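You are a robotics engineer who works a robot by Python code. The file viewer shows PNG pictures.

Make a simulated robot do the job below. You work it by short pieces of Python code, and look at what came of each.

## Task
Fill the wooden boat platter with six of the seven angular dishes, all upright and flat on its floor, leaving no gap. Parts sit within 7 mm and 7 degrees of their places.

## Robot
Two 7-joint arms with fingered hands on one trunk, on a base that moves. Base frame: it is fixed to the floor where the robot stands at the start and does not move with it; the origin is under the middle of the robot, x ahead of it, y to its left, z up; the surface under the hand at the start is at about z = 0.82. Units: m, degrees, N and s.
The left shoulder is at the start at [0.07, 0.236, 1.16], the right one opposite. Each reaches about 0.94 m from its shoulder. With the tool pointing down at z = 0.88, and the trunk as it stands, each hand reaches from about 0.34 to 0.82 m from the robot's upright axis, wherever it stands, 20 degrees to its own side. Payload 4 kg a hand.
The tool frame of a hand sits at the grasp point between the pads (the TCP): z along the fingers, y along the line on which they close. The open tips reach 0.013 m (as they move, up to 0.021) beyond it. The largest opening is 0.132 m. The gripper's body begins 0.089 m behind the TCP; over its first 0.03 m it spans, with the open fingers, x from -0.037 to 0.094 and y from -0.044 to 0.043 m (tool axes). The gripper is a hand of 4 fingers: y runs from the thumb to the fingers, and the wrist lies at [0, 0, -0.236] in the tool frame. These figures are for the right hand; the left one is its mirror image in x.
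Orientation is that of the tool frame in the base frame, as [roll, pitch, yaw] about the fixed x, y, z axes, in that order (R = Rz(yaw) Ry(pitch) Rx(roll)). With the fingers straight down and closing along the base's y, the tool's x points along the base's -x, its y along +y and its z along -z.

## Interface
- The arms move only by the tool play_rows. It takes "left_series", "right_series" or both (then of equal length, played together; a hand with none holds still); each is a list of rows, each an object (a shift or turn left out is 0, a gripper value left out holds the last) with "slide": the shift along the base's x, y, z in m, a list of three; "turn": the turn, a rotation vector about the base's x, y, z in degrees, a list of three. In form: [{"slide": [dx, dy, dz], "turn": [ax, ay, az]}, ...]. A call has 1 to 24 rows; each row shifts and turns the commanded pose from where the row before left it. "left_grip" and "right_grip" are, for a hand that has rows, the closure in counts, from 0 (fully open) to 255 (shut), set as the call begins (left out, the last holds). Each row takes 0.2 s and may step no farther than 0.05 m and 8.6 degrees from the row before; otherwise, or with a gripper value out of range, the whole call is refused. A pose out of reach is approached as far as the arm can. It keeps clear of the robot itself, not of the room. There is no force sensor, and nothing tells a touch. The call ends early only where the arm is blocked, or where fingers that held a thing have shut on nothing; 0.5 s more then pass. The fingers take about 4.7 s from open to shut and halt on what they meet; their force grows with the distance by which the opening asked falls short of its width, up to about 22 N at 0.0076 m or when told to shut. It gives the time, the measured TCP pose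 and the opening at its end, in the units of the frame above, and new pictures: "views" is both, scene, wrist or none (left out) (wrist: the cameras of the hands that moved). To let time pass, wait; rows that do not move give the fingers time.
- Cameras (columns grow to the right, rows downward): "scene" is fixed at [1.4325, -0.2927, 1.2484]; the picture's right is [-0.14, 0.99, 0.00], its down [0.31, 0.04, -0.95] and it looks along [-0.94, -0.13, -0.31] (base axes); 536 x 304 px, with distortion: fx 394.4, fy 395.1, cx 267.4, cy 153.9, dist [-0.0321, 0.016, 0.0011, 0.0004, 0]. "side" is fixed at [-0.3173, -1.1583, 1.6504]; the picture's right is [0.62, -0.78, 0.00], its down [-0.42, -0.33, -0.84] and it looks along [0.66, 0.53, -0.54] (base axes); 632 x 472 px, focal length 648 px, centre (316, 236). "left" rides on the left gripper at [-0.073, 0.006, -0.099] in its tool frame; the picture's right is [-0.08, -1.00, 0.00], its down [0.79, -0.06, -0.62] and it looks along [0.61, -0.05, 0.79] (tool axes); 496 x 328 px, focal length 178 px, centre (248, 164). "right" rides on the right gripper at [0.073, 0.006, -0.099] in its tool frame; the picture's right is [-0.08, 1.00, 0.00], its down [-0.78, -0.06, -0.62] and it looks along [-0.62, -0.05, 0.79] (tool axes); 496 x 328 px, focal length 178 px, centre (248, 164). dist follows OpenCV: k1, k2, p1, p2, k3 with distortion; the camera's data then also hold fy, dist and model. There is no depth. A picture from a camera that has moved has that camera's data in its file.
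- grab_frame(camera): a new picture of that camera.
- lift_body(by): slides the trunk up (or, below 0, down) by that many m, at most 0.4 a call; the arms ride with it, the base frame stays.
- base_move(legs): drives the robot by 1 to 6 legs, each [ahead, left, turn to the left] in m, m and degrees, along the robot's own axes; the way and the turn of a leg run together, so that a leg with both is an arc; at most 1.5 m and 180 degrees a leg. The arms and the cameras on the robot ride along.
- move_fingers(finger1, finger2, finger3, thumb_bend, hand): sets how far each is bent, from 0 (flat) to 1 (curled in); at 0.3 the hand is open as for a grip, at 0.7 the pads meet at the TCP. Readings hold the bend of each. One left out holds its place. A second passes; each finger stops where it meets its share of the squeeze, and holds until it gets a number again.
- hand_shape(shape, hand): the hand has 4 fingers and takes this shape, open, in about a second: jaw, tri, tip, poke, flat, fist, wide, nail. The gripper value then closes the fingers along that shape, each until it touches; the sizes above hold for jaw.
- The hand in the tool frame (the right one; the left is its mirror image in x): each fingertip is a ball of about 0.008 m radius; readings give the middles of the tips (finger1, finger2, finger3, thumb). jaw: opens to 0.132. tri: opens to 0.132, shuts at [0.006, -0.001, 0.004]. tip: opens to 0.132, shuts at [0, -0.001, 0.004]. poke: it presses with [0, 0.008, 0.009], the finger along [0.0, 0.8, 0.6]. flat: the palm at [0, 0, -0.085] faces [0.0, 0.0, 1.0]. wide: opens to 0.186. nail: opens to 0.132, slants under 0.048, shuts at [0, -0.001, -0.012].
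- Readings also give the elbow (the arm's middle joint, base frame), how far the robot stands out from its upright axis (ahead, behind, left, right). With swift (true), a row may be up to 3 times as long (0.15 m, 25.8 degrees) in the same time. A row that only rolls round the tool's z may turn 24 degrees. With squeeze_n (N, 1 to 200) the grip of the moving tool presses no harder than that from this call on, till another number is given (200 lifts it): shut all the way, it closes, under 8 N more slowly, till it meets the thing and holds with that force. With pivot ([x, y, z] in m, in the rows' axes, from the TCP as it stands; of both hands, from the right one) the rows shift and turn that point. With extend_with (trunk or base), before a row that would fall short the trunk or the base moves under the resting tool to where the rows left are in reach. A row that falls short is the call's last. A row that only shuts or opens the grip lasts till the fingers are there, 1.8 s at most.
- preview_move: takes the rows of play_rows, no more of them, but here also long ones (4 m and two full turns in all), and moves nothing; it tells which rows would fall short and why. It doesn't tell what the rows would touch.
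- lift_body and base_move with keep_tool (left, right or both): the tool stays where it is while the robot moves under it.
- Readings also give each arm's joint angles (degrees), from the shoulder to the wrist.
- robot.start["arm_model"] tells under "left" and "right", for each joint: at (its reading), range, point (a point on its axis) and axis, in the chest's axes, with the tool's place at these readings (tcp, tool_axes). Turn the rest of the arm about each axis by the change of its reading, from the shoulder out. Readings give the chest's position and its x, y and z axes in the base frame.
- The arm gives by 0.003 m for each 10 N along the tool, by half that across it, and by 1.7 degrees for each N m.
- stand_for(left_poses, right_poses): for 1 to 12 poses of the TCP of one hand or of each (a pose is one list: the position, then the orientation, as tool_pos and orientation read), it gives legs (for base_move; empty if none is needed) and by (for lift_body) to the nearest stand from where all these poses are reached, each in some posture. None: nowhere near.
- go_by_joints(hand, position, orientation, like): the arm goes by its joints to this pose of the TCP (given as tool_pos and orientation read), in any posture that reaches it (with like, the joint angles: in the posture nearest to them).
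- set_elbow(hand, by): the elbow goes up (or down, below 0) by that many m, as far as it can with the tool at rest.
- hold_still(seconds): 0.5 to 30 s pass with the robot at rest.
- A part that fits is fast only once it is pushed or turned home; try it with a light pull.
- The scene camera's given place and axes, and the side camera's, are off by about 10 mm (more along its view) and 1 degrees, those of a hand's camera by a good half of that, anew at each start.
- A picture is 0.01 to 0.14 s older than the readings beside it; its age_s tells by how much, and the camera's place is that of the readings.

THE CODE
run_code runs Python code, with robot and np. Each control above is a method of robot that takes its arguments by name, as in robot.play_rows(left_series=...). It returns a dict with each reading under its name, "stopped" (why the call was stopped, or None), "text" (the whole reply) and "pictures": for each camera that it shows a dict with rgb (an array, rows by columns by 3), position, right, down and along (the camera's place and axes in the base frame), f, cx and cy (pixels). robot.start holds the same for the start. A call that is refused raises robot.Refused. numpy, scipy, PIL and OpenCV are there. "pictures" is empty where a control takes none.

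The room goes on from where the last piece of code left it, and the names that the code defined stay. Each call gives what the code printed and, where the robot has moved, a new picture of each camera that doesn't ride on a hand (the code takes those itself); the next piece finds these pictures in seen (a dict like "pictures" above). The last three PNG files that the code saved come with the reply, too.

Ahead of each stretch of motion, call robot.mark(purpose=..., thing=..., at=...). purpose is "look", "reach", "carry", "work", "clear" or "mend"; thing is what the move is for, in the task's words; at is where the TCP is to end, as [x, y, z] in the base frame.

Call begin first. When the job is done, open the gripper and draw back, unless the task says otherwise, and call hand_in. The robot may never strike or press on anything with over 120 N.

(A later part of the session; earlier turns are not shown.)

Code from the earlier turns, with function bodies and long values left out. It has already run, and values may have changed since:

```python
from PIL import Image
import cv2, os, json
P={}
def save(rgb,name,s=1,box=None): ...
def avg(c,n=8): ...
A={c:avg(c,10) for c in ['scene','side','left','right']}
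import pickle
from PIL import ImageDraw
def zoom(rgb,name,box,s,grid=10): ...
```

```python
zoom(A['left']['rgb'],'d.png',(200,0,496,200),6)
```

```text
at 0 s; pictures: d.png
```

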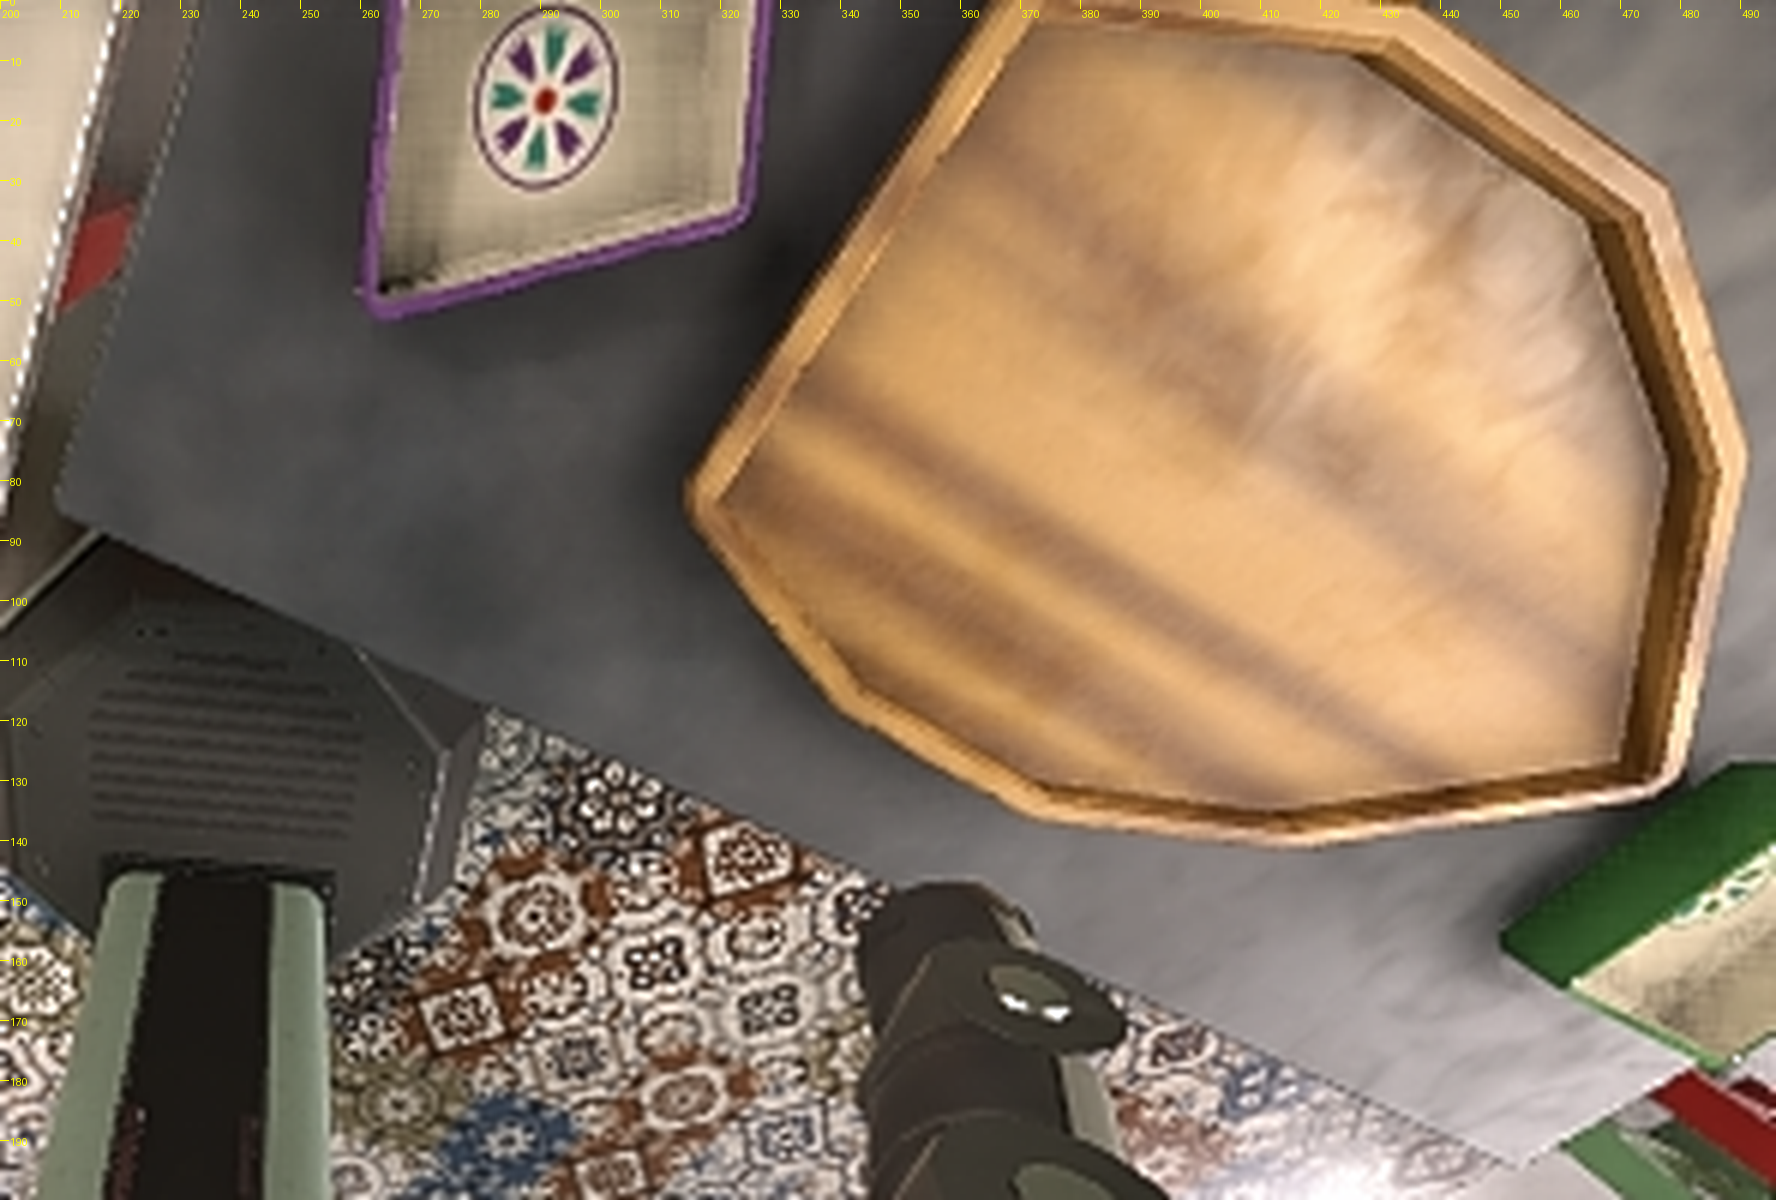

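```python
from scipy.optimize import least_squares
from scipy.spatial.transform import Rotation as Rot
def Z(x0,y0,s): return lambda u,v:(x0+u/s,y0+v/s)
sc=Z(165,160,7); sa=Z(240,240,6); ca=Z(60,140,7); cb=Z(240,140,7); rb=Z(70,0,6); rc=Z(240,0,6); ld=Z(200,0,6)
obs={
'purple0':{'side':sc(76,320),'scene':cb(1255,372),'right':rc(1495,530),'left':ld(372,308)},
'purple1':{'side':sc(340,374),'scene':cb(972,395),'left':ld(748,218)},
'purple2':{'side':sc(456,268),'scene':cb(1068,502)},
'purple3':{'side':sc(236,231),'scene':cb(1325,472),'right':rc(1340,760)},
'blue0':{'side':sc(592,200),'scene':cb(1095,597)},
'blue1':{'side':sc(838,202),'scene':cb(858,680)},
'blue2':{'side':sc(828,100),'scene':cb(1095,808)},
'blue3':{'side':sc(542,103),'scene':cb(1358,688)},
'teal0':{'side':sc(1038,458),'scene':cb(290,492),'right':rc(385,945)},
'teal1':{'side':sc(1315,226),'scene':cb(277,828),'right':rc(382,1243)},
'teal2':{'side':sc(1215,196),'scene':cb(472,832),'right':rc(480,1232)},
'teal3':{'side':sc(908,312),'scene':cb(608,585),'right':rc(608,1025)},
'yellow0':{'side':sc(1255,622),'scene':ca(1210,428),'right':rb(1122,893)},
'yellow1':{'side':sc(1440,547),'scene':ca(1088,522),'right':rb(1078,1038)},
'yellow2':{'side':sc(1265,428),'scene':ca(1368,575),'right':rb(1287,1070)},
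'yellow3':{'side':sc(1132,565),'scene':ca(1372,436),'right':rb(1260,890)},
'red0':{'side':sa(855,295),'scene':ca(855,326),'right':rb(712,765)},
'red1':{'side':sa(990,305),'scene':ca(728,348),'right':rb(630,828)},
'red2':{'side':sa(1088,132),'scene':ca(678,482),'right':rb(772,1042)},
'red3':{'side':sa(785,68),'scene':ca(1038,452),'right':rb(1000,962)},
'red4':{'side':sa(782,145),'scene':ca(1000,405),'right':rb(940,895)},
'orange0':{'side':sa(1298,542),'scene':ca(425,285),'right':rb(220,755)},
'orange1':{'side':sa(1638,462),'scene':ca(104,385)},
'orange2':{'side':sa(1308,338),'scene':ca(420,388)},
'green0':{'side':sa(342,668),'scene':ca(1095,112),'left':ld(1570,988)},
'green1':{'side':sa(562,908),'scene':ca(883,83),'left':ld(1725,1065)},
'green2':{'side':sa(795,738),'right':rb(135,148)},
'green3':{'side':sa(860,635),'scene':ca(755,183),'right':rb(272,352)},
'green4':{'side':sa(598,535),'scene':ca(975,183),'right':rb(548,268)},
'plat0':{'side':sa(468,510),'scene':ca(1095,228),'right':rb(748,228),'left':ld(1675,780)},
'plat1':{'side':sc(1088,855),'scene':ca(1222,338),'right':rb(1050,603),'left':ld(1733,462)},
'plat2':{'side':sc(995,655),'scene':cb(180,422),'right':rb(1292,757),'left':ld(1655,200)},
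'plat3':{'side':sc(815,505),'scene':cb(490,485),'right':rc(540,812),'left':ld(1405,22)},
'plat4':{'side':sc(588,408),'scene':cb(790,497)},
'plat5':{'side':sc(212,535),'scene':cb(888,342),'right':rc(1135,378),'left':ld(702,497)},
'plat6':{'side':sc(232,710),'scene':cb(660,265),'right':rc(955,125),'left':ld(850,705)},
'plat7':{'side':sc(365,885),'scene':cb(420,218),'left':ld(1040,808)},
'plat8':{'side':sa(100,412),'scene':cb(150,205),'left':ld(1300,838)},
'fgreen':{'side':sa(597,773),'right':rb(367,22)},
'fred':{'side':sa(914,251),'right':rb(822,877)},
'fteal':{'side':sc(1102,385),'scene':cb(406,750),'right':rc(443,1058)},
'tab0':{'scene':cb(1497,400),'left':ld(52,508)},
}
def camRT(p):
    R=np.array([p['right'],p['down'],p['along']],float)
    u,_,vt=np.linalg.svd(R); return u@vt,np.array(p['position'],float)
def mkcam(p,d=np.zeros(6)):
    R,t=camRT(p)   # corrections in camera frame
    t=t+R.T@d[:3]; R=Rot.from_rotvec(d[3:]).as_matrix()@R
    return dict(R=R,t=t,f=p['f'],fy=p.get('fy',p['f']),cx=p['cx'],cy=p['cy'],dist=p.get('dist',None))
def proj(c,X):
    X=np.atleast_2d(X); Y=(X-c['t'])@c['R'].T; x=Y[:,0]/Y[:,2]; y=Y[:,1]/Y[:,2]
    if c['dist'] is not None:
        k1,k2,p1,p2,k3=c['dist']; r2=x*x+y*y; k=1+k1*r2+k2*r2*r2
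        x,y=x*k+2*p1*x*y+p2*(r2+2*x*x), y*k+p1*(r2+2*y*y)+2*p2*x*y
    return np.stack([c['f']*x+c['cx'],c['fy']*y+c['cy']],1)
def back(c,uv,z):
    uv=np.atleast_2d(uv).astype(float); x=(uv[:,0]-c['cx'])/c['f']; y=(uv[:,1]-c['cy'])/c['fy']
    if c['dist'] is not None:
        q=cv2.undistortPoints(np.stack([x,y],1)[:,None],np.eye(3),np.array(c['dist']))[:,0]; x,y=q[:,0],q[:,1]
    d=np.stack([x,y,np.ones_like(x)],1)@c['R']; s=(z-c['t'][2])/d[:,2]
    return c['t']+d*s[:,None]
cams=['scene','side','left','right']; names=list(obs)
def zk(n): return 1 if n.startswith('plat') else 2 if n.startswith('f') else 3 if n.startswith('tab') else 0
z0=np.array([0.856,0.84,0.824,0.82])
X0=np.array([back(mkcam(A[list(obs[n])[0]]),list(obs[n].values())[0],z0[zk(n)])[0,:2] for n in names])
def res(v):
    C={c:mkcam(A[c],v[6*i:6*i+6]) for i,c in enumerate(cams)}; zz=v[24:28]; X=v[28:].reshape(-1,2); r=[]
    for n,x in zip(names,X):
        for c,uv in obs[n].items(): r+=list((proj(C[c],[x[0],x[1],zz[zk(n)]])[0]-uv)/0.6)
    for i,c in enumerate(cams):
        k=1 if i<2 else 0.55
        r+=list(v[6*i:6*i+3]/(0.007*k)/np.array([1,1,1.5]))+list(v[6*i+3:6*i+6]/np.radians(0.7*k))
    r.append((zz[3]-0.82)/0.005)
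    return np.array(r)
s=least_squares(res,np.r_[np.zeros(24),z0,X0.ravel()],loss='soft_l1',x_scale=0.01)
v=s.x; np.set_printoptions(precision=4,suppress=True,linewidth=150)
print(np.sqrt(np.mean(s.fun**2)),v[24:28])
for i,c in enumerate(cams): print(c,v[6*i:6*i+3],np.degrees(v[6*i+3:6*i+6]))
D={c:v[6*i:6*i+6].copy() for i,c in enumerate(cams)}
XY=dict(zip(names,v[28:].reshape(-1,2)))
poly={k:np.array([XY[n] for n in names if n[:-1]==k]) for k in ['purple','blue','teal','yellow','red','orange','green','plat']}
def area(p): return 0.5*np.sum(p[:,0]*np.roll(p[:,1],-1)-p[:,1]*np.roll(p[:,0],-1))
def desc(p):
    e=np.roll(p,-1,0)-p; L=np.linalg.norm(e,axis=1); a=np.degrees(np.arctan2(e[:,1],e[:,0])); ang=180-((a-np.roll(a,1)+180)%360-180)
    return f"area {area(p)*1e4:.1f} L {np.round(L*1000,1)} ang {np.round(ang,1)}"
for k,p in poly.items(): print(k,desc(p)); print(p.tolist().__repr__()[:0],np.round(p,4).tolist())
```

```text
0.6695375822981207 [0.8579 0.8425 0.8263 0.8207]
scene [-0.0031  0.0067  0.0186] [-0.0462 -0.0054 -0.0637]
side [-0.0043 -0.0056 -0.0027] [ 1.1009 -0.0064 -0.1809]
left [-0.0026  0.0014 -0.0023] [ 0.2707 -0.0429  0.4513]
right [-0.0026  0.0004  0.0117] [-0.3114  0.4856  0.2991]
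purple area 72.7 L [103.6  78.6  87.1  77. ] ang [ 75.4  92.   85.3 107.3]
 [[0.5208, -0.0571], [0.5509, -0.1562], [0.6269, -0.1361], [0.5977, -0.054]]
blue area 71.9 L [ 88.9  76.8 105.8  74.6] ang [109.2  84.1  92.7  74. ]
 [[0.6911, -0.1393], [0.7452, -0.2099], [0.801, -0.1572], [0.7321, -0.077]]
teal area 113.2 L [183.1  46.5 134.8 107.2] ang [ 58.3  90.6 108.8 102.4]
 [[0.6542, -0.3735], [0.8365, -0.3564], [0.8327, -0.3101], [0.7019, -0.2775]]
yellow area 57.8 L [74.  91.4 93.7 52.2] ang [104.7  88.1  66.  101.1]
 [[0.6217, -0.4857], [0.6925, -0.5074], [0.7163, -0.4191], [0.6237, -0.4336]]
red area 93.1 L [ 44.2 108.4 109.9  40.5  91.9] ang [108.5 107.8  85.   76.1 162.6]
 [[0.5566, -0.6278], [0.5796, -0.6655], [0.6849, -0.6398], [0.6498, -0.5357], [0.6157, -0.5575]]
orange area 51.2 L [118.2 110.4 100. ] ang [60.1 51.7 68.1]
 [[0.5392, -0.8], [0.6376, -0.8653], [0.6286, -0.7553]]
green area 122.5 L [112.6  95.4  47.7  87.4  96.1] ang [ 93.2  80.2 160.1  92.9 113.6]
 [[0.3165, -0.606], [0.2815, -0.713], [0.3758, -0.7267], [0.4226, -0.7171], [0.4093, -0.6307]]
plat area 653.2 L [132.  105.9 104.3 101.1 138.3 101.9 101.4 111.2 128.3] ang [ 71.  161.6 160.9 162.4 109.2 111.2 161.1 160.7 161.8]
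 [[0.4071, -0.5813], [0.5142, -0.5043], [0.5764, -0.4185], [0.6065, -0.3187], [0.605, -0.2176], [0.4738, -0.174], [0.4088, -0.2525], [0.3729, -0.3472], [0.3701, -0.4584]]
at 0 s; pictures: none, as the robot has not moved
```

```python
def offset(p,d):
    e=np.roll(p,-1,0)-p; e/=np.linalg.norm(e,axis=1)[:,None]; n=np.stack([e[:,1],-e[:,0]],1); n0=np.roll(n,1,0)
    return p+d*(n+n0)/(1+np.sum(n*n0,1))[:,None]
def cen(p):
    q=np.roll(p,-1,0); c=p[:,0]*q[:,1]-p[:,1]*q[:,0]; return ((p+q)*c[:,None]).sum(0)/(3*c.sum())
def R2(a): return np.array([[np.cos(a),-np.sin(a)],[np.sin(a),np.cos(a)]])
def inter(a,b): return cv2.intersectConvexConvex((a*1000).astype(np.float32),(b*1000).astype(np.float32))[0]
cell={k:offset(poly[k],0.004) for k in poly if k!='plat'}
PL=offset(poly['plat'],-0.005)
import itertools,time
def cands(placed):
    # (vertex, direction, which) anchors
    out=[]
    n=len(PL)
    for i in range(n):
        d=PL[(i+1)%n]-PL[i]; a=np.arctan2(d[1],d[0]); out+=[(PL[i],a,0),(PL[(i+1)%n],a,1)]
    for q in placed.values():
        m=len(q)
        for i in range(m):
            d=q[i]-q[(i+1)%m]; a=np.arctan2(d[1],d[0]); out+=[(q[(i+1)%m],a,0),(q[i],a,1)]
    return out
def contact(q,placed):
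    g=offset(q,0.005); 
    return (area(g)*1e6-inter(g,PL))+sum(inter(g,o) for o in placed.values())
t=time.time()
beam=[(0,0,{})]
for depth in range(6):
    nb={}
    for sc_,ov,pl in beam:
        cs=cands(pl)
        for k,p in cell.items():
            if k in pl: continue
            m=len(p)
            for j in range(m):
                d=p[(j+1)%m]-p[j]; a0=np.arctan2(d[1],d[0])
                for vtx,a,w in cs:
                    q=(p-p[(j+w)%m])@R2(a-a0).T+vtx
                    o=area(q)*1e6-inter(q,PL)
                    if o>350: continue
                    o+=sum(inter(q,x) for x in pl.values())
                    if o>500: continue
                    n=dict(pl); n[k]=q
                    key=tuple(sorted((kk,)+tuple(np.round(np.r_[qq[0],qq[1]]/0.015).astype(int)) for kk,qq in n.items()))
                    s_=sc_+2.5*o-contact(q,pl)
                    if key not in nb or nb[key][0]>s_: nb[key]=(s_,ov+o,n)
    beam=sorted(nb.values(),key=lambda x:x[0])[:150]
    print(depth,len(nb),time.time()-t)
for b in beam[:8]: print(round(b[0]),round(b[1]),{k:np.round(cen(q),3).tolist() for k,q in sorted(b[2].items())})
col=dict(purple=(140,60,180),blue=(40,80,220),teal=(0,170,160),yellow=(230,190,0),red=(220,30,30),orange=(250,120,20),green=(50,170,60),plat=(150,100,40))
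def topdraw(polys,name,s=1500):
    im=Image.new('RGB',(int(0.95*s),int(0.65*s)),'white'); d=ImageDraw.Draw(im)
    T=lambda p:[((0.02-y)*s,(0.88-x)*s) for x,y in p]
    for k,p in polys:
        q=T(p); d.line(q+[q[0]],fill=col.get(k,(0,0,0)),width=2)
        c=np.mean(q,0)
        if k in col:
            for i,u in enumerate(q): d.text(tuple(np.array(u)+(c-u)/np.linalg.norm(c-u)*(16 if k!='plat' else -16)-4),str(i),fill=col[k])
    im.save(name)
topdraw(list(poly.items())+list(beam[0][2].items()),'a.png')
```

```text
0 358 0.03993797302246094
1 28379 5.372336149215698
2 20968 10.84299373626709
3 6840 15.701557874679565
4 9992 20.774139404296875
5 9290 25.078287839889526
-643971 -223322 {'blue': [0.538, -0.159], 'orange': [0.555, -0.169], 'purple': [0.522, -0.142], 'red': [0.522, -0.121], 'teal': [0.536, -0.271], 'yellow': [0.504, -0.233]}
-643935 -223036 {'blue': [0.538, -0.159], 'orange': [0.555, -0.169], 'purple': [0.522, -0.142], 'red': [0.522, -0.121], 'teal': [0.536, -0.271], 'yellow': [0.507, -0.229]}
-643222 -222424 {'blue': [0.538, -0.159], 'orange': [0.555, -0.169], 'purple': [0.551, -0.162], 'red': [0.522, -0.121], 'teal': [0.536, -0.271], 'yellow': [0.507, -0.229]}
-643203 -222710 {'blue': [0.538, -0.159], 'orange': [0.555, -0.169], 'purple': [0.551, -0.162], 'red': [0.522, -0.121], 'teal': [0.536, -0.271], 'yellow': [0.504, -0.233]}
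-642884 -222406 {'blue': [0.538, -0.159], 'orange': [0.555, -0.169], 'purple': [0.531, -0.144], 'red': [0.522, -0.121], 'teal': [0.536, -0.271], 'yellow': [0.504, -0.233]}
-642855 -222569 {'blue': [0.538, -0.159], 'green': [0.489, -0.12], 'orange': [0.555, -0.169], 'purple': [0.522, -0.142], 'teal': [0.536, -0.271], 'yellow': [0.504, -0.233]}
-642853 -222120 {'blue': [0.538, -0.159], 'orange': [0.555, -0.169], 'purple': [0.531, -0.144], 'red': [0.522, -0.121], 'teal': [0.536, -0.271], 'yellow': [0.507, -0.229]}
-642819 -222283 {'blue': [0.538, -0.159], 'green': [0.489, -0.12], 'orange': [0.555, -0.169], 'purple': [0.522, -0.142], 'teal': [0.536, -0.271], 'yellow': [0.507, -0.229]}
at 0 s; pictures: a.png
```

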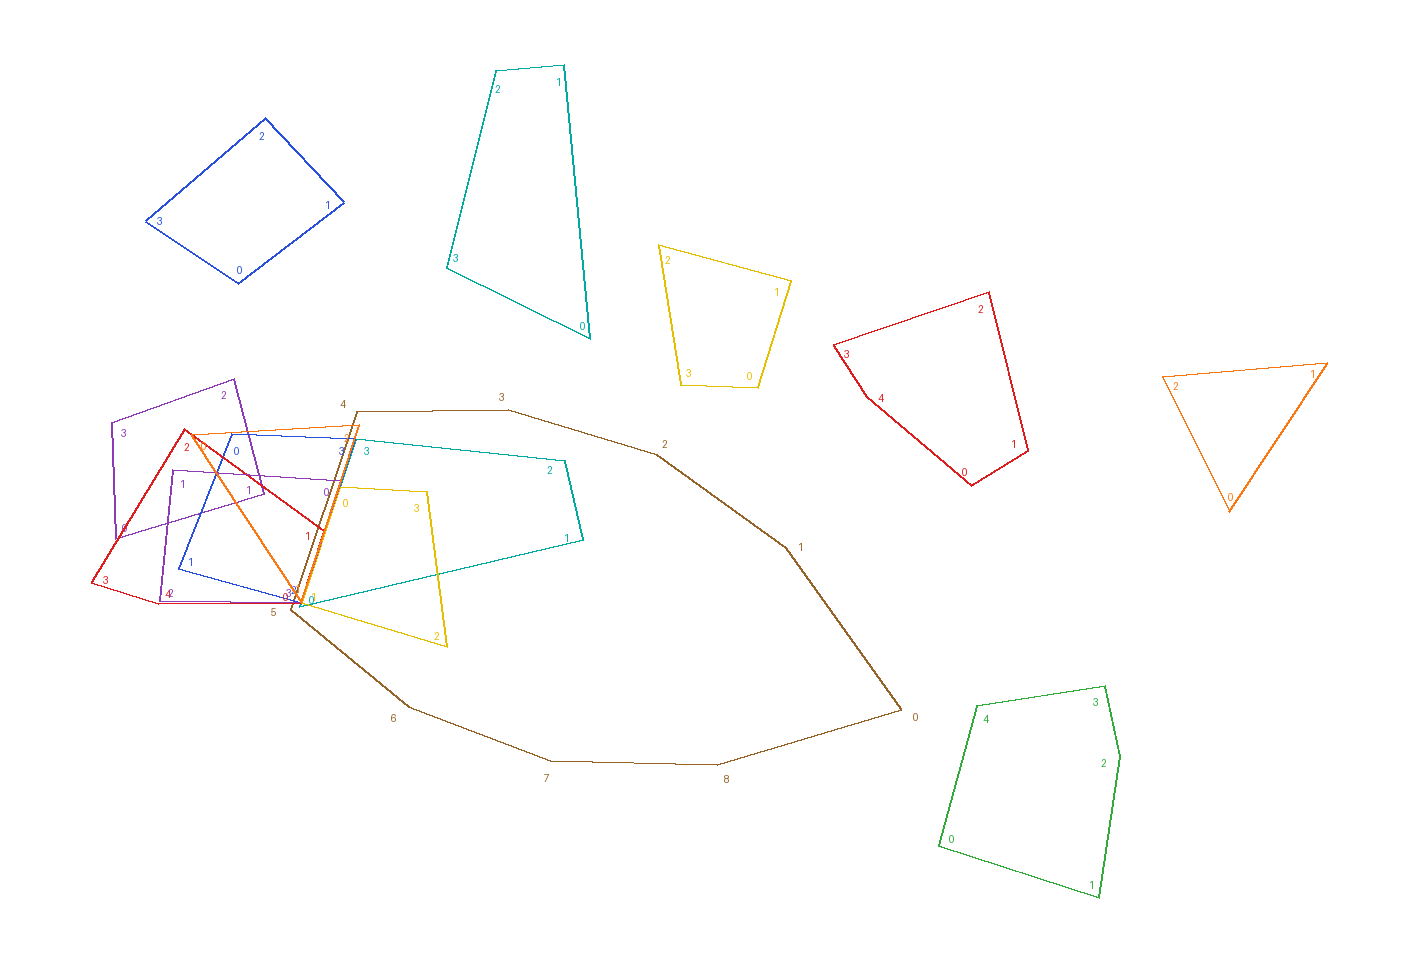

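```python
def inter(a,b):
    out=(a*1000).tolist(); B=(b*1000).tolist(); n=len(B)
    for i in range(n):
        x1,y1=B[i]; x2,y2=B[(i+1)%n]; dx=x2-x1; dy=y2-y1
        inp=out; out=[]
        if not inp: return 0.
        px,py=inp[-1]; ps=dx*(py-y1)-dy*(px-x1)
        for qx,qy in inp:
            qs=dx*(qy-y1)-dy*(qx-x1)
            if (qs>=0)!=(ps>=0):
                t=ps/(ps-qs); out.append((px+t*(qx-px),py+t*(qy-py)))
            if qs>=0: out.append((qx,qy))
            px,py,ps=qx,qy,qs
    s=0
    for i in range(len(out)): s+=out[i-1][0]*out[i][1]-out[i-1][1]*out[i][0]
    return s/2
t=time.time()
beam=[(0,0,{})]
for depth in range(6):
    nb={}
    for sc_,ov,pl in beam:
        cs=cands(pl)
        for k,p in cell.items():
            if k in pl: continue
            m=len(p); ar=area(p)*1e6
            for j in range(m):
                d=p[(j+1)%m]-p[j]; a0=np.arctan2(d[1],d[0])
                for vtx,a,w in cs:
                    q=(p-p[(j+w)%m])@R2(a-a0).T+vtx
                    o=ar-inter(q,PL)
                    if o>400: continue
                    o+=sum(inter(q,x) for x in pl.values())
                    if o>700: continue
                    n=dict(pl); n[k]=q
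                    key=tuple(sorted((kk,)+tuple(np.round(np.r_[qq[0],qq[1]]/0.03).astype(int)) for kk,qq in n.items()))
                    s_=sc_+2.5*o-contact(q,pl)
                    if key not in nb or nb[key][0]>s_: nb[key]=(s_,ov+o,n)
    beam=sorted(nb.values(),key=lambda x:x[0])[:100]
    print(depth,len(nb),time.time()-t)
for b in beam[:8]: print(round(b[0]),round(b[1]),{k:np.round(cen(q),3).tolist() for k,q in sorted(b[2].items())})
topdraw(list(poly.items())+list(beam[0][2].items()),'a.png')
```

```text
0 336 0.04868650436401367
1 19661 3.521904230117798
2 13825 6.770217180252075
3 7170 9.556179761886597
4 2204 11.64149022102356
5 181 13.116151571273804
-8282 534 {'blue': [0.483, -0.236], 'green': [0.438, -0.342], 'orange': [0.428, -0.514], 'red': [0.557, -0.282], 'teal': [0.467, -0.447], 'yellow': [0.532, -0.376]}
-8160 583 {'blue': [0.482, -0.236], 'green': [0.438, -0.342], 'orange': [0.428, -0.514], 'red': [0.557, -0.282], 'teal': [0.467, -0.447], 'yellow': [0.532, -0.376]}
-8110 616 {'blue': [0.483, -0.236], 'green': [0.439, -0.341], 'orange': [0.428, -0.514], 'red': [0.557, -0.282], 'teal': [0.467, -0.447], 'yellow': [0.532, -0.376]}
-8056 622 {'blue': [0.483, -0.236], 'green': [0.438, -0.342], 'orange': [0.425, -0.513], 'red': [0.557, -0.282], 'teal': [0.467, -0.447], 'yellow': [0.532, -0.376]}
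-7934 671 {'blue': [0.482, -0.236], 'green': [0.438, -0.342], 'orange': [0.425, -0.513], 'red': [0.557, -0.282], 'teal': [0.467, -0.447], 'yellow': [0.532, -0.376]}
-7884 704 {'blue': [0.483, -0.236], 'green': [0.439, -0.341], 'orange': [0.425, -0.513], 'red': [0.557, -0.282], 'teal': [0.467, -0.447], 'yellow': [0.532, -0.376]}
-7730 771 {'blue': [0.485, -0.237], 'green': [0.439, -0.341], 'orange': [0.428, -0.514], 'red': [0.557, -0.282], 'teal': [0.467, -0.447], 'yellow': [0.532, -0.376]}
-7505 858 {'blue': [0.485, -0.237], 'green': [0.439, -0.341], 'orange': [0.425, -0.513], 'red': [0.557, -0.282], 'teal': [0.467, -0.447], 'yellow': [0.532, -0.376]}
at 0 s; pictures: a.png
```

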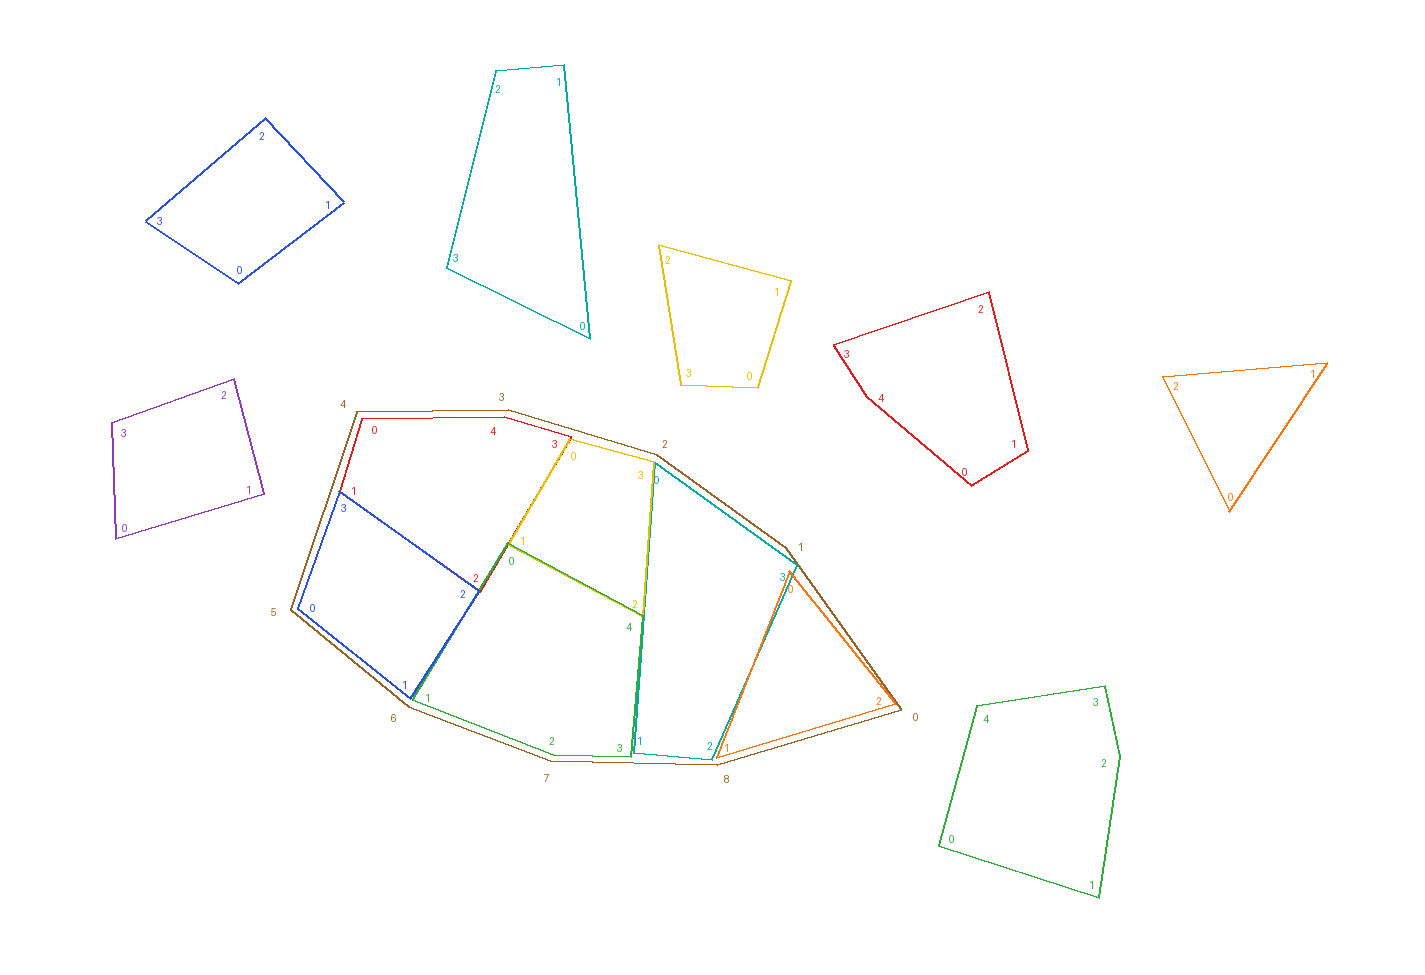

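```python
sol0=beam[0][2]
lib=r'''
from scipy.ndimage import map_coordinates, gaussian_filter1d
HUE=dict(purple=(110,45,140),blue=(30,65,160),teal=(30,150,135),yellow=(200,160,20),red=(170,25,25),orange=(210,100,25),green=(50,135,55),plat=(190,135,70))
def chroma_dir(k):
    c=np.array(HUE[k],float); c-=c.mean(); return c/np.linalg.norm(c)
# PAR: dict name -> array ; views: list of dict(cam,p,objs={name:posekey},id)
def pose_of(PAR,key):
    v=PAR[key]
    if len(v)==6: return Rot.from_rotvec([v[4],v[5],0]).as_matrix()@Rot.from_rotvec([0,0,v[2]]).as_matrix(), np.array([v[0],v[1],v[3]])
    c,s=np.cos(v[2]),np.sin(v[2])
    z=PAR['zt'][0]+(PAR['pf'][0] if '@P' in key else 0)
    return np.array([[c,-s,0],[s,c,0],[0,0,1]]),np.array([v[0],v[1],z])
def cam_of(PAR,V):
    d=PAR['cam_'+V['cam']].copy()
    if 'v_'+V['id'] in PAR: d=d+PAR['v_'+V['id']]
    return mkcam(V['p'],d)
def rings(PAR,k):
    I=PAR['sh_'+k].reshape(-1,2); f=lambda p,z:np.c_[p,np.full(len(p),z)]
    if k=='plat':
        H=PAR['pH'][0]
        return dict(it=f(I,H),ot=f(offset(I,PAR['pt'][0]),H-0.001),ob=f(offset(I,PAR['ptb'][0]),0.001),ib=f(offset(I,PAR['pib'][0]),PAR['pf'][0]))
    H=PAR['H'][0]
    return dict(it=f(I,H),ot=f(offset(I,PAR['t'][0]),H-0.0007),ob=f(offset(I,PAR['tb'][0]),0.0007))
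def blocked(PAR,k,key,C,X,grow=0.002):
    R,t=pose_of(PAR,key); I=PAR['sh_'+k].reshape(-1,2)
    c=(C-t)@R; x=(X-t)@R; d=c-x
    if k=='plat':   # rim hides points inside and under its top
        H=PAR['pH'][0]
        if x[2]>H: return False
        e=np.roll(I,-1,0)-I; n=np.stack([e[:,1],-e[:,0]],1); n/=np.linalg.norm(n,axis=1)[:,None]
        y=x+d*(H-x[2])/d[2]
        dx=np.max(np.sum((x[:2]-I)*n,1)); dy=np.max(np.sum((y[:2]-I)*n,1))
        return dy>-grow if dx<0.004 else dy<PAR['pt'][0]+grow
    O=offset(I,PAR['t'][0]+grow); e=np.roll(O,-1,0)-O; n=np.c_[e[:,1],-e[:,0],np.zeros(len(e))]; b=np.sum(n[:,:2]*O,1)
    n=np.r_[n,[[0,0,1],[0,0,-1]]]; b=np.r_[b,PAR['H'][0]+grow,grow]
    num=b-n@x; den=n@d; lo,hi=0,1
    for a_,b_ in zip(num,den):
        if abs(b_)<1e-12:
            if a_<0: return False
        elif b_>0: hi=min(hi,a_/b_)
        else: lo=max(lo,a_/b_)
    return lo<hi
def measure(PAR,V,rng=3.0,seg=9,only=None):
    c=cam_of(PAR,V); img=V['p']['rgb'].astype(float); Hh,W=img.shape[:2]; out=[]
    offs=np.arange(-rng-3,rng+3.01,0.25)
    for k,key in V['objs'].items():
        if only and k not in only: continue
        R,t=pose_of(PAR,key); rg={a:b@R.T+t for a,b in rings(PAR,k).items()}; n=len(rg['it']); cd=chroma_dir(k)
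        for i in range(n):
            j=(i+1)%n; e=rg['it'][j]-rg['it'][i]; L=np.linalg.norm(e); nw=np.cross(e/L,R[:,2])
            front=(c['t']-rg['ot'][i])@nw>0
            for ty in rg:
                if ty=='ot' and front: continue
                if ty=='ob' and not front: continue
                if ty=='ib' and (c['t']-rg['it'][i])@nw>0: continue
                a,b=rg[ty][i],rg[ty][j]; Ls=np.linalg.norm(b-a); m=(0.004 if ty[0]=='i' else 0.010)/Ls
                if m>0.45: m=0.35
                ss=np.linspace(m,1-m,60); X=a+ss[:,None]*(b-a); dep=(X-c['t'])@c['R'][2]
                uv=proj(c,X); ok=(dep>0.02)&(uv[:,0]>4)&(uv[:,0]<W-4)&(uv[:,1]>4)&(uv[:,1]<Hh-4)
                if ok.sum()<3: continue
                ss=ss[ok]; uv=uv[ok]; cl=np.r_[0,np.cumsum(np.linalg.norm(np.diff(uv,axis=0),axis=1))]
                if cl[-1]<2: continue
                ns=max(1,int(round(cl[-1]/seg))); br=np.interp(np.linspace(0,cl[-1],2*ns+1),cl,ss)
                for q in range(ns):
                    s0,sm,s1=br[2*q:2*q+3]; Xm=a+sm*(b-a)
                    u0,um,u1,uo=proj(c,np.array([a+s0*(b-a),Xm,a+s1*(b-a),Xm+0.001*nw]))
                    tv=(u1-u0)/np.linalg.norm(u1-u0); nv=np.array([tv[1],-tv[0]]); ppm=(uo-um)@nv
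                    if ppm<0: nv=-nv; ppm=-ppm
                    if ty=='ot' and k!='plat' and ppm*4<2.6: continue
                    if ty=='ib' and abs((proj(c,Xm+[0,0,0.013])[0]-um)@nv)<3: continue
                    if k=='plat' and ty=='it' and not front and abs((proj(c,Xm-[0,0,0.013])[0]-um)@nv)<3: continue
                    if any(blocked(PAR,k2,key2,c['t'],Xm) for k2,key2 in V['objs'].items() if k2!=k): continue
                    if 'mask' in V and any(V['mask'][int(u[1]),int(u[0])] for u in (u0,um,u1)): continue
                    g=um+np.linspace(-.5,.5,9)[:,None,None]*(u1-u0)+offs[None,:,None]*nv
                    pr=np.stack([map_coordinates(img[:,:,ch],[g[...,1]-0.5,g[...,0]-0.5],order=1,mode='nearest').mean(0) for ch in range(3)],1)
                    gr=gaussian_filter1d(pr,2,axis=0,order=1)*4; mag=np.linalg.norm(gr,axis=1)
                    if k!='plat' and ty=='it': f=-gr[:,int(np.argmin(HUE[k]))]
                    elif ty[0]=='o':
                        sat=(pr@cd)/(pr.mean(1)+25); gs=-gaussian_filter1d(sat,2,order=1)*4
                        f=np.sqrt(np.clip(gs,0,None)*100*mag) if k!='plat' or ty=='ob' else np.where(gr@cd<0,mag,0)
                    elif ty=='ib': f=-gr.mean(1)*1.5
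                    else: f=gr.mean(1)*1.5
                    idx=[x for x in range(1,len(offs)-1) if f[x]>=f[x-1] and f[x]>f[x+1] and abs(offs[x])<=rng and f[x]>7]
                    if not idx: continue
                    x=max(idx,key=lambda x:f[x]*np.exp(-0.5*(offs[x]/(rng*0.8))**2))
                    if k!='plat':
                        rim=pr[min(x+4,len(offs)-1)] if ty=='it' else pr[max(x-5,0)]
                        if rim@cd<12: continue
                    o=offs[x]+0.25*0.5*(f[x-1]-f[x+1])/(f[x-1]-2*f[x]+f[x+1])
                    out.append((k,ty,i,sm,um+o*nv,nv,min(1,f[x]/20)*(0.7 if ty in('ob','ib') else 1)))
    G={}
    for k,ty,i,sm,u,nv,w in out: G.setdefault((k,ty),[]).append(np.r_[i,sm,u,nv,w])
    V['meas']={a:np.array(b) for a,b in G.items()}; return len(out)
def vres(PAR,V):
    c=cam_of(PAR,V); r=[np.zeros(0)]; cache={}
    for (k,ty),m in V['meas'].items():
        if k not in cache: cache[k]=(pose_of(PAR,V['objs'][k]),rings(PAR,k))
        (R,t),rg=cache[k]; Pn=rg[ty]@R.T+t; i=m[:,0].astype(int); X=Pn[i]+m[:,1:2]*(Pn[(i+1)%len(Pn)]-Pn[i])
        r.append(np.sum((proj(c,X)-m[:,2:4])*m[:,4:6],1)*m[:,6]/V.get('sig',0.4))
    return np.concatenate(r)
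GLOB={'zt','H','t','tb','pH','pt','ptb','pib','pf'}
def deps(V): return GLOB|{'cam_'+V['cam'],'v_'+V['id']}|set(V['objs'].values())|{'sh_'+k for k in V['objs']}
def solve(PAR,views,free,iters=5,extra=None):
    free=[f for f in free if f in PAR]; ix={}; n=0
    for f in free: ix[f]=n; n+=len(PAR[f])
    for it in range(iters):
        Hs=np.zeros((n,n)); g=np.zeros(n); allr=[]
        terms=[(lambda P,V=V:vres(P,V),deps(V),True) for V in views]+[(a,b,False) for a,b in (extra or [])]
        for fn,dp,rob in terms:
            r=fn(PAR)
            if not len(r): continue
            w=1/(1+(r/1.5)**2) if rob else np.ones(len(r)); J=np.zeros((len(r),n))
            if rob: allr.append(r)
            for f in free:
                if f in dp:
                    for j in range(len(PAR[f])):
                        PAR[f][j]+=1e-6; J[:,ix[f]+j]=(fn(PAR)-r)/1e-6; PAR[f][j]-=1e-6
            Hs+=J.T@(J*w[:,None]); g+=J.T@(w*r)
        for f in free:
            m,s=PRI.get(f,(PAR[f],0.05)); sl=np.arange(ix[f],ix[f]+len(PAR[f])); Hs[sl,sl]+=1/np.square(s); g[sl]+=(PAR[f]-m)/np.square(s)
        d=-np.linalg.solve(Hs,g)
        for f in free: PAR[f]=PAR[f]+d[ix[f]:ix[f]+len(PAR[f])]
    sd=np.sqrt(np.diag(np.linalg.inv(Hs))); r=np.concatenate(allr)
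    return np.median(abs(r))*0.4,len(r),{f:sd[ix[f]:ix[f]+len(PAR[f])] for f in free}
def overlay(PAR,V,name,box=None,s=3,pts=True):
    img=V['p']['rgb']; box=box or (0,0,img.shape[1],img.shape[0]); im=zoom(img,name,box,s,grid=20); d=ImageDraw.Draw(im); c=cam_of(PAR,V)
    T=lambda u:tuple((u-np.array(box[:2]))*s)
    for k,key in V['objs'].items():
        R,t=pose_of(PAR,key)
        for ty,p in rings(PAR,k).items():
            X=p@R.T+t
            for i in range(len(X)):
                a,b=X[i],X[(i+1)%len(X)]; nw=np.cross(b-a,R[:,2]); front=(c['t']-a)@nw>0
                if (ty=='ob' and not front) or (ty in('ib','ot') and front): continue
                Y=a+np.linspace(0,1,12)[:,None]*(b-a); Y=Y[(Y-c['t'])@c['R'][2]>0.02]
                if len(Y)>1: d.line([T(u) for u in proj(c,Y)],fill=(0,255,255) if ty[0]=='i' else (255,0,255),width=1)
    if pts:
        for m in V.get('meas',{}).values():
            for u in m[:,2:4]:
                x,y=T(u); d.ellipse([x-1.5,y-1.5,x+1.5,y+1.5],fill=(255,255,0))
    im.save(name)
def world(PAR,k,key,off=0):
    R,t=pose_of(PAR,key); I=offset(PAR['sh_'+k].reshape(-1,2),off); return (np.c_[I,np.zeros(len(I))]@R.T+t)[:,:2]
'''
open('lib.py','w').write(lib); exec(lib)
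PAR={}; PRI={}
for n,v_,s_ in [('zt',0.8207,0.004),('H',0.037,0.003),('t',0.004,0.001),('tb',0.004,0.001),('pH',0.022,0.003),('pt',0.008,0.002),('ptb',0.008,0.003),('pib',0.0,0.002),('pf',0.008,0.003)]:
    PAR[n]=np.array([v_]); PRI[n]=(np.array([v_]),s_)
for i,c in enumerate(cams):
    k=1 if i<2 else 0.55
    PAR['cam_'+c]=D[c].copy(); PRI['cam_'+c]=(np.zeros(6),np.r_[np.array([.007,.007,.012])*k,np.radians([.7,.7,.7])*k])
pp=dict(poly); p=poly['teal']
e1=(p[2]-p[3])/np.linalg.norm(p[2]-p[3]); e2=(p[0]-p[3])/np.linalg.norm(p[0]-p[3])
for k,p in pp.items():
    I=offset(p,-0.004 if k=='plat' else -0.0015); c0=cen(I)
    PAR['sh_'+k]=(I-c0).ravel(); PRI['sh_'+k]=(PAR['sh_'+k].copy(),0.005)
    PAR[k+'@0']=np.r_[c0,0.]
objs0={k:k+'@0' for k in pp}
def polymask(shape,polys):
    m=np.zeros(shape[:2],np.uint8)
    for p in polys: cv2.fillPoly(m,[np.array(p,np.int32)],1)
    return m>0
maskR=polymask((328,496),[np.array([(165,984),(195,670),(280,500),(350,425),(430,420),(465,460),(470,700),(505,984)])/3,np.array([(990,984),(1025,490),(1055,400),(1100,375),(1088,300),(1150,262),(1220,280),(1320,310),(1360,390),(1488,440),(1488,984)])/3])
maskL=polymask((328,496),[np.array([(130,984),(280,850),(255,440),(330,320),(430,280),(490,320),(530,490),(560,720),(900,830),(970,820),(1020,440),(1100,430),(1175,490),(1220,630),(1210,880),(1330,984)])/3])
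views=[dict(cam=c,p=A[c],objs=dict(objs0),id=c+'0') for c in cams]
views[2]['mask']=maskL; views[3]['mask']=maskR
views[1]['mask']=polymask((472,632),[[(320,150),(338,150),(338,194),(320,194)]])
free=list(GLOB)+['cam_'+c for c in cams]+['sh_'+k for k in pp]
for rng in (3,2,1.5):
    print([measure(PAR,V,rng) for V in views]); m,n,sd=solve(PAR,views,free); print(m,n)
for g in GLOB: print(g,PAR[g],sd[g])
for c in cams: print(c,PAR['cam_'+c][:3],np.degrees(PAR['cam_'+c][3:]))
for k in pp: print(k,desc(PAR['sh_'+k].reshape(-1,2)))
overlay(PAR,views[1],'a.png',(165,160,530,410),5); overlay(PAR,views[3],'b.png',(70,0,496,220),4)
zoom(A['scene']['rgb'],'c.png',(190,0,300,100),10)
```

```text
[178, 202, 130, 133]
0.18991260297830656 643
[183, 206, 132, 133]
0.17510273815985578 654
[181, 207, 132, 134]
0.16441856941743285 654
zt [0.8228] [0.0025]
t [0.0045] [0.0003]
pH [0.0204] [0.0004]
pib [-0.0035] [0.0003]
tb [0.0017] [0.0003]
H [0.0348] [0.0003]
ptb [0.0054] [0.0003]
pt [0.0071] [0.0002]
pf [0.0087] [0.0006]
scene [0.0018 0.0134 0.0222] [-0.4611  0.2769 -0.103 ]
side [-0.0062 -0.002  -0.0007] [ 0.9656 -0.0504 -0.2043]
left [-0.0004  0.004  -0.0007] [-0.2013  0.0467  0.3796]
right [0.0009 0.0044 0.012 ] [-0.8402  0.8284  0.255 ]
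purple area 72.5 L [104.7  80.9  85.7  76.7] ang [ 72.   93.1  81.7 113.2]
blue area 72.2 L [ 93.7  76.2 103.1  74.6] ang [107.5  80.1  97.7  74.7]
teal area 118.5 L [186.6  49.7 136.9 107.6] ang [ 60.1  86.3 112.3 101.3]
yellow area 65.0 L [78.9 97.7 98.6 55.1] ang [103.8  87.8  65.7 102.8]
red area 90.2 L [ 43.  105.2 109.1  40.9  91.2] ang [107.5 109.1  86.   74.3 163.1]
orange area 55.3 L [125.1 119.4  99.1] ang [63.1 47.8 69.1]
green area 119.0 L [113.   98.6  42.   91.   92.5] ang [ 91.6  79.4 166.3  86.2 116.4]
plat area 619.0 L [130.5 105.1 106.1  89.7 139.5  93.1 102.3 109.6 126.1] ang [ 69.3 161.9 161.  162.6 109.8 109.7 162.1 160.8 162.8]
at 0 s; pictures: a.png, b.png, c.png
```

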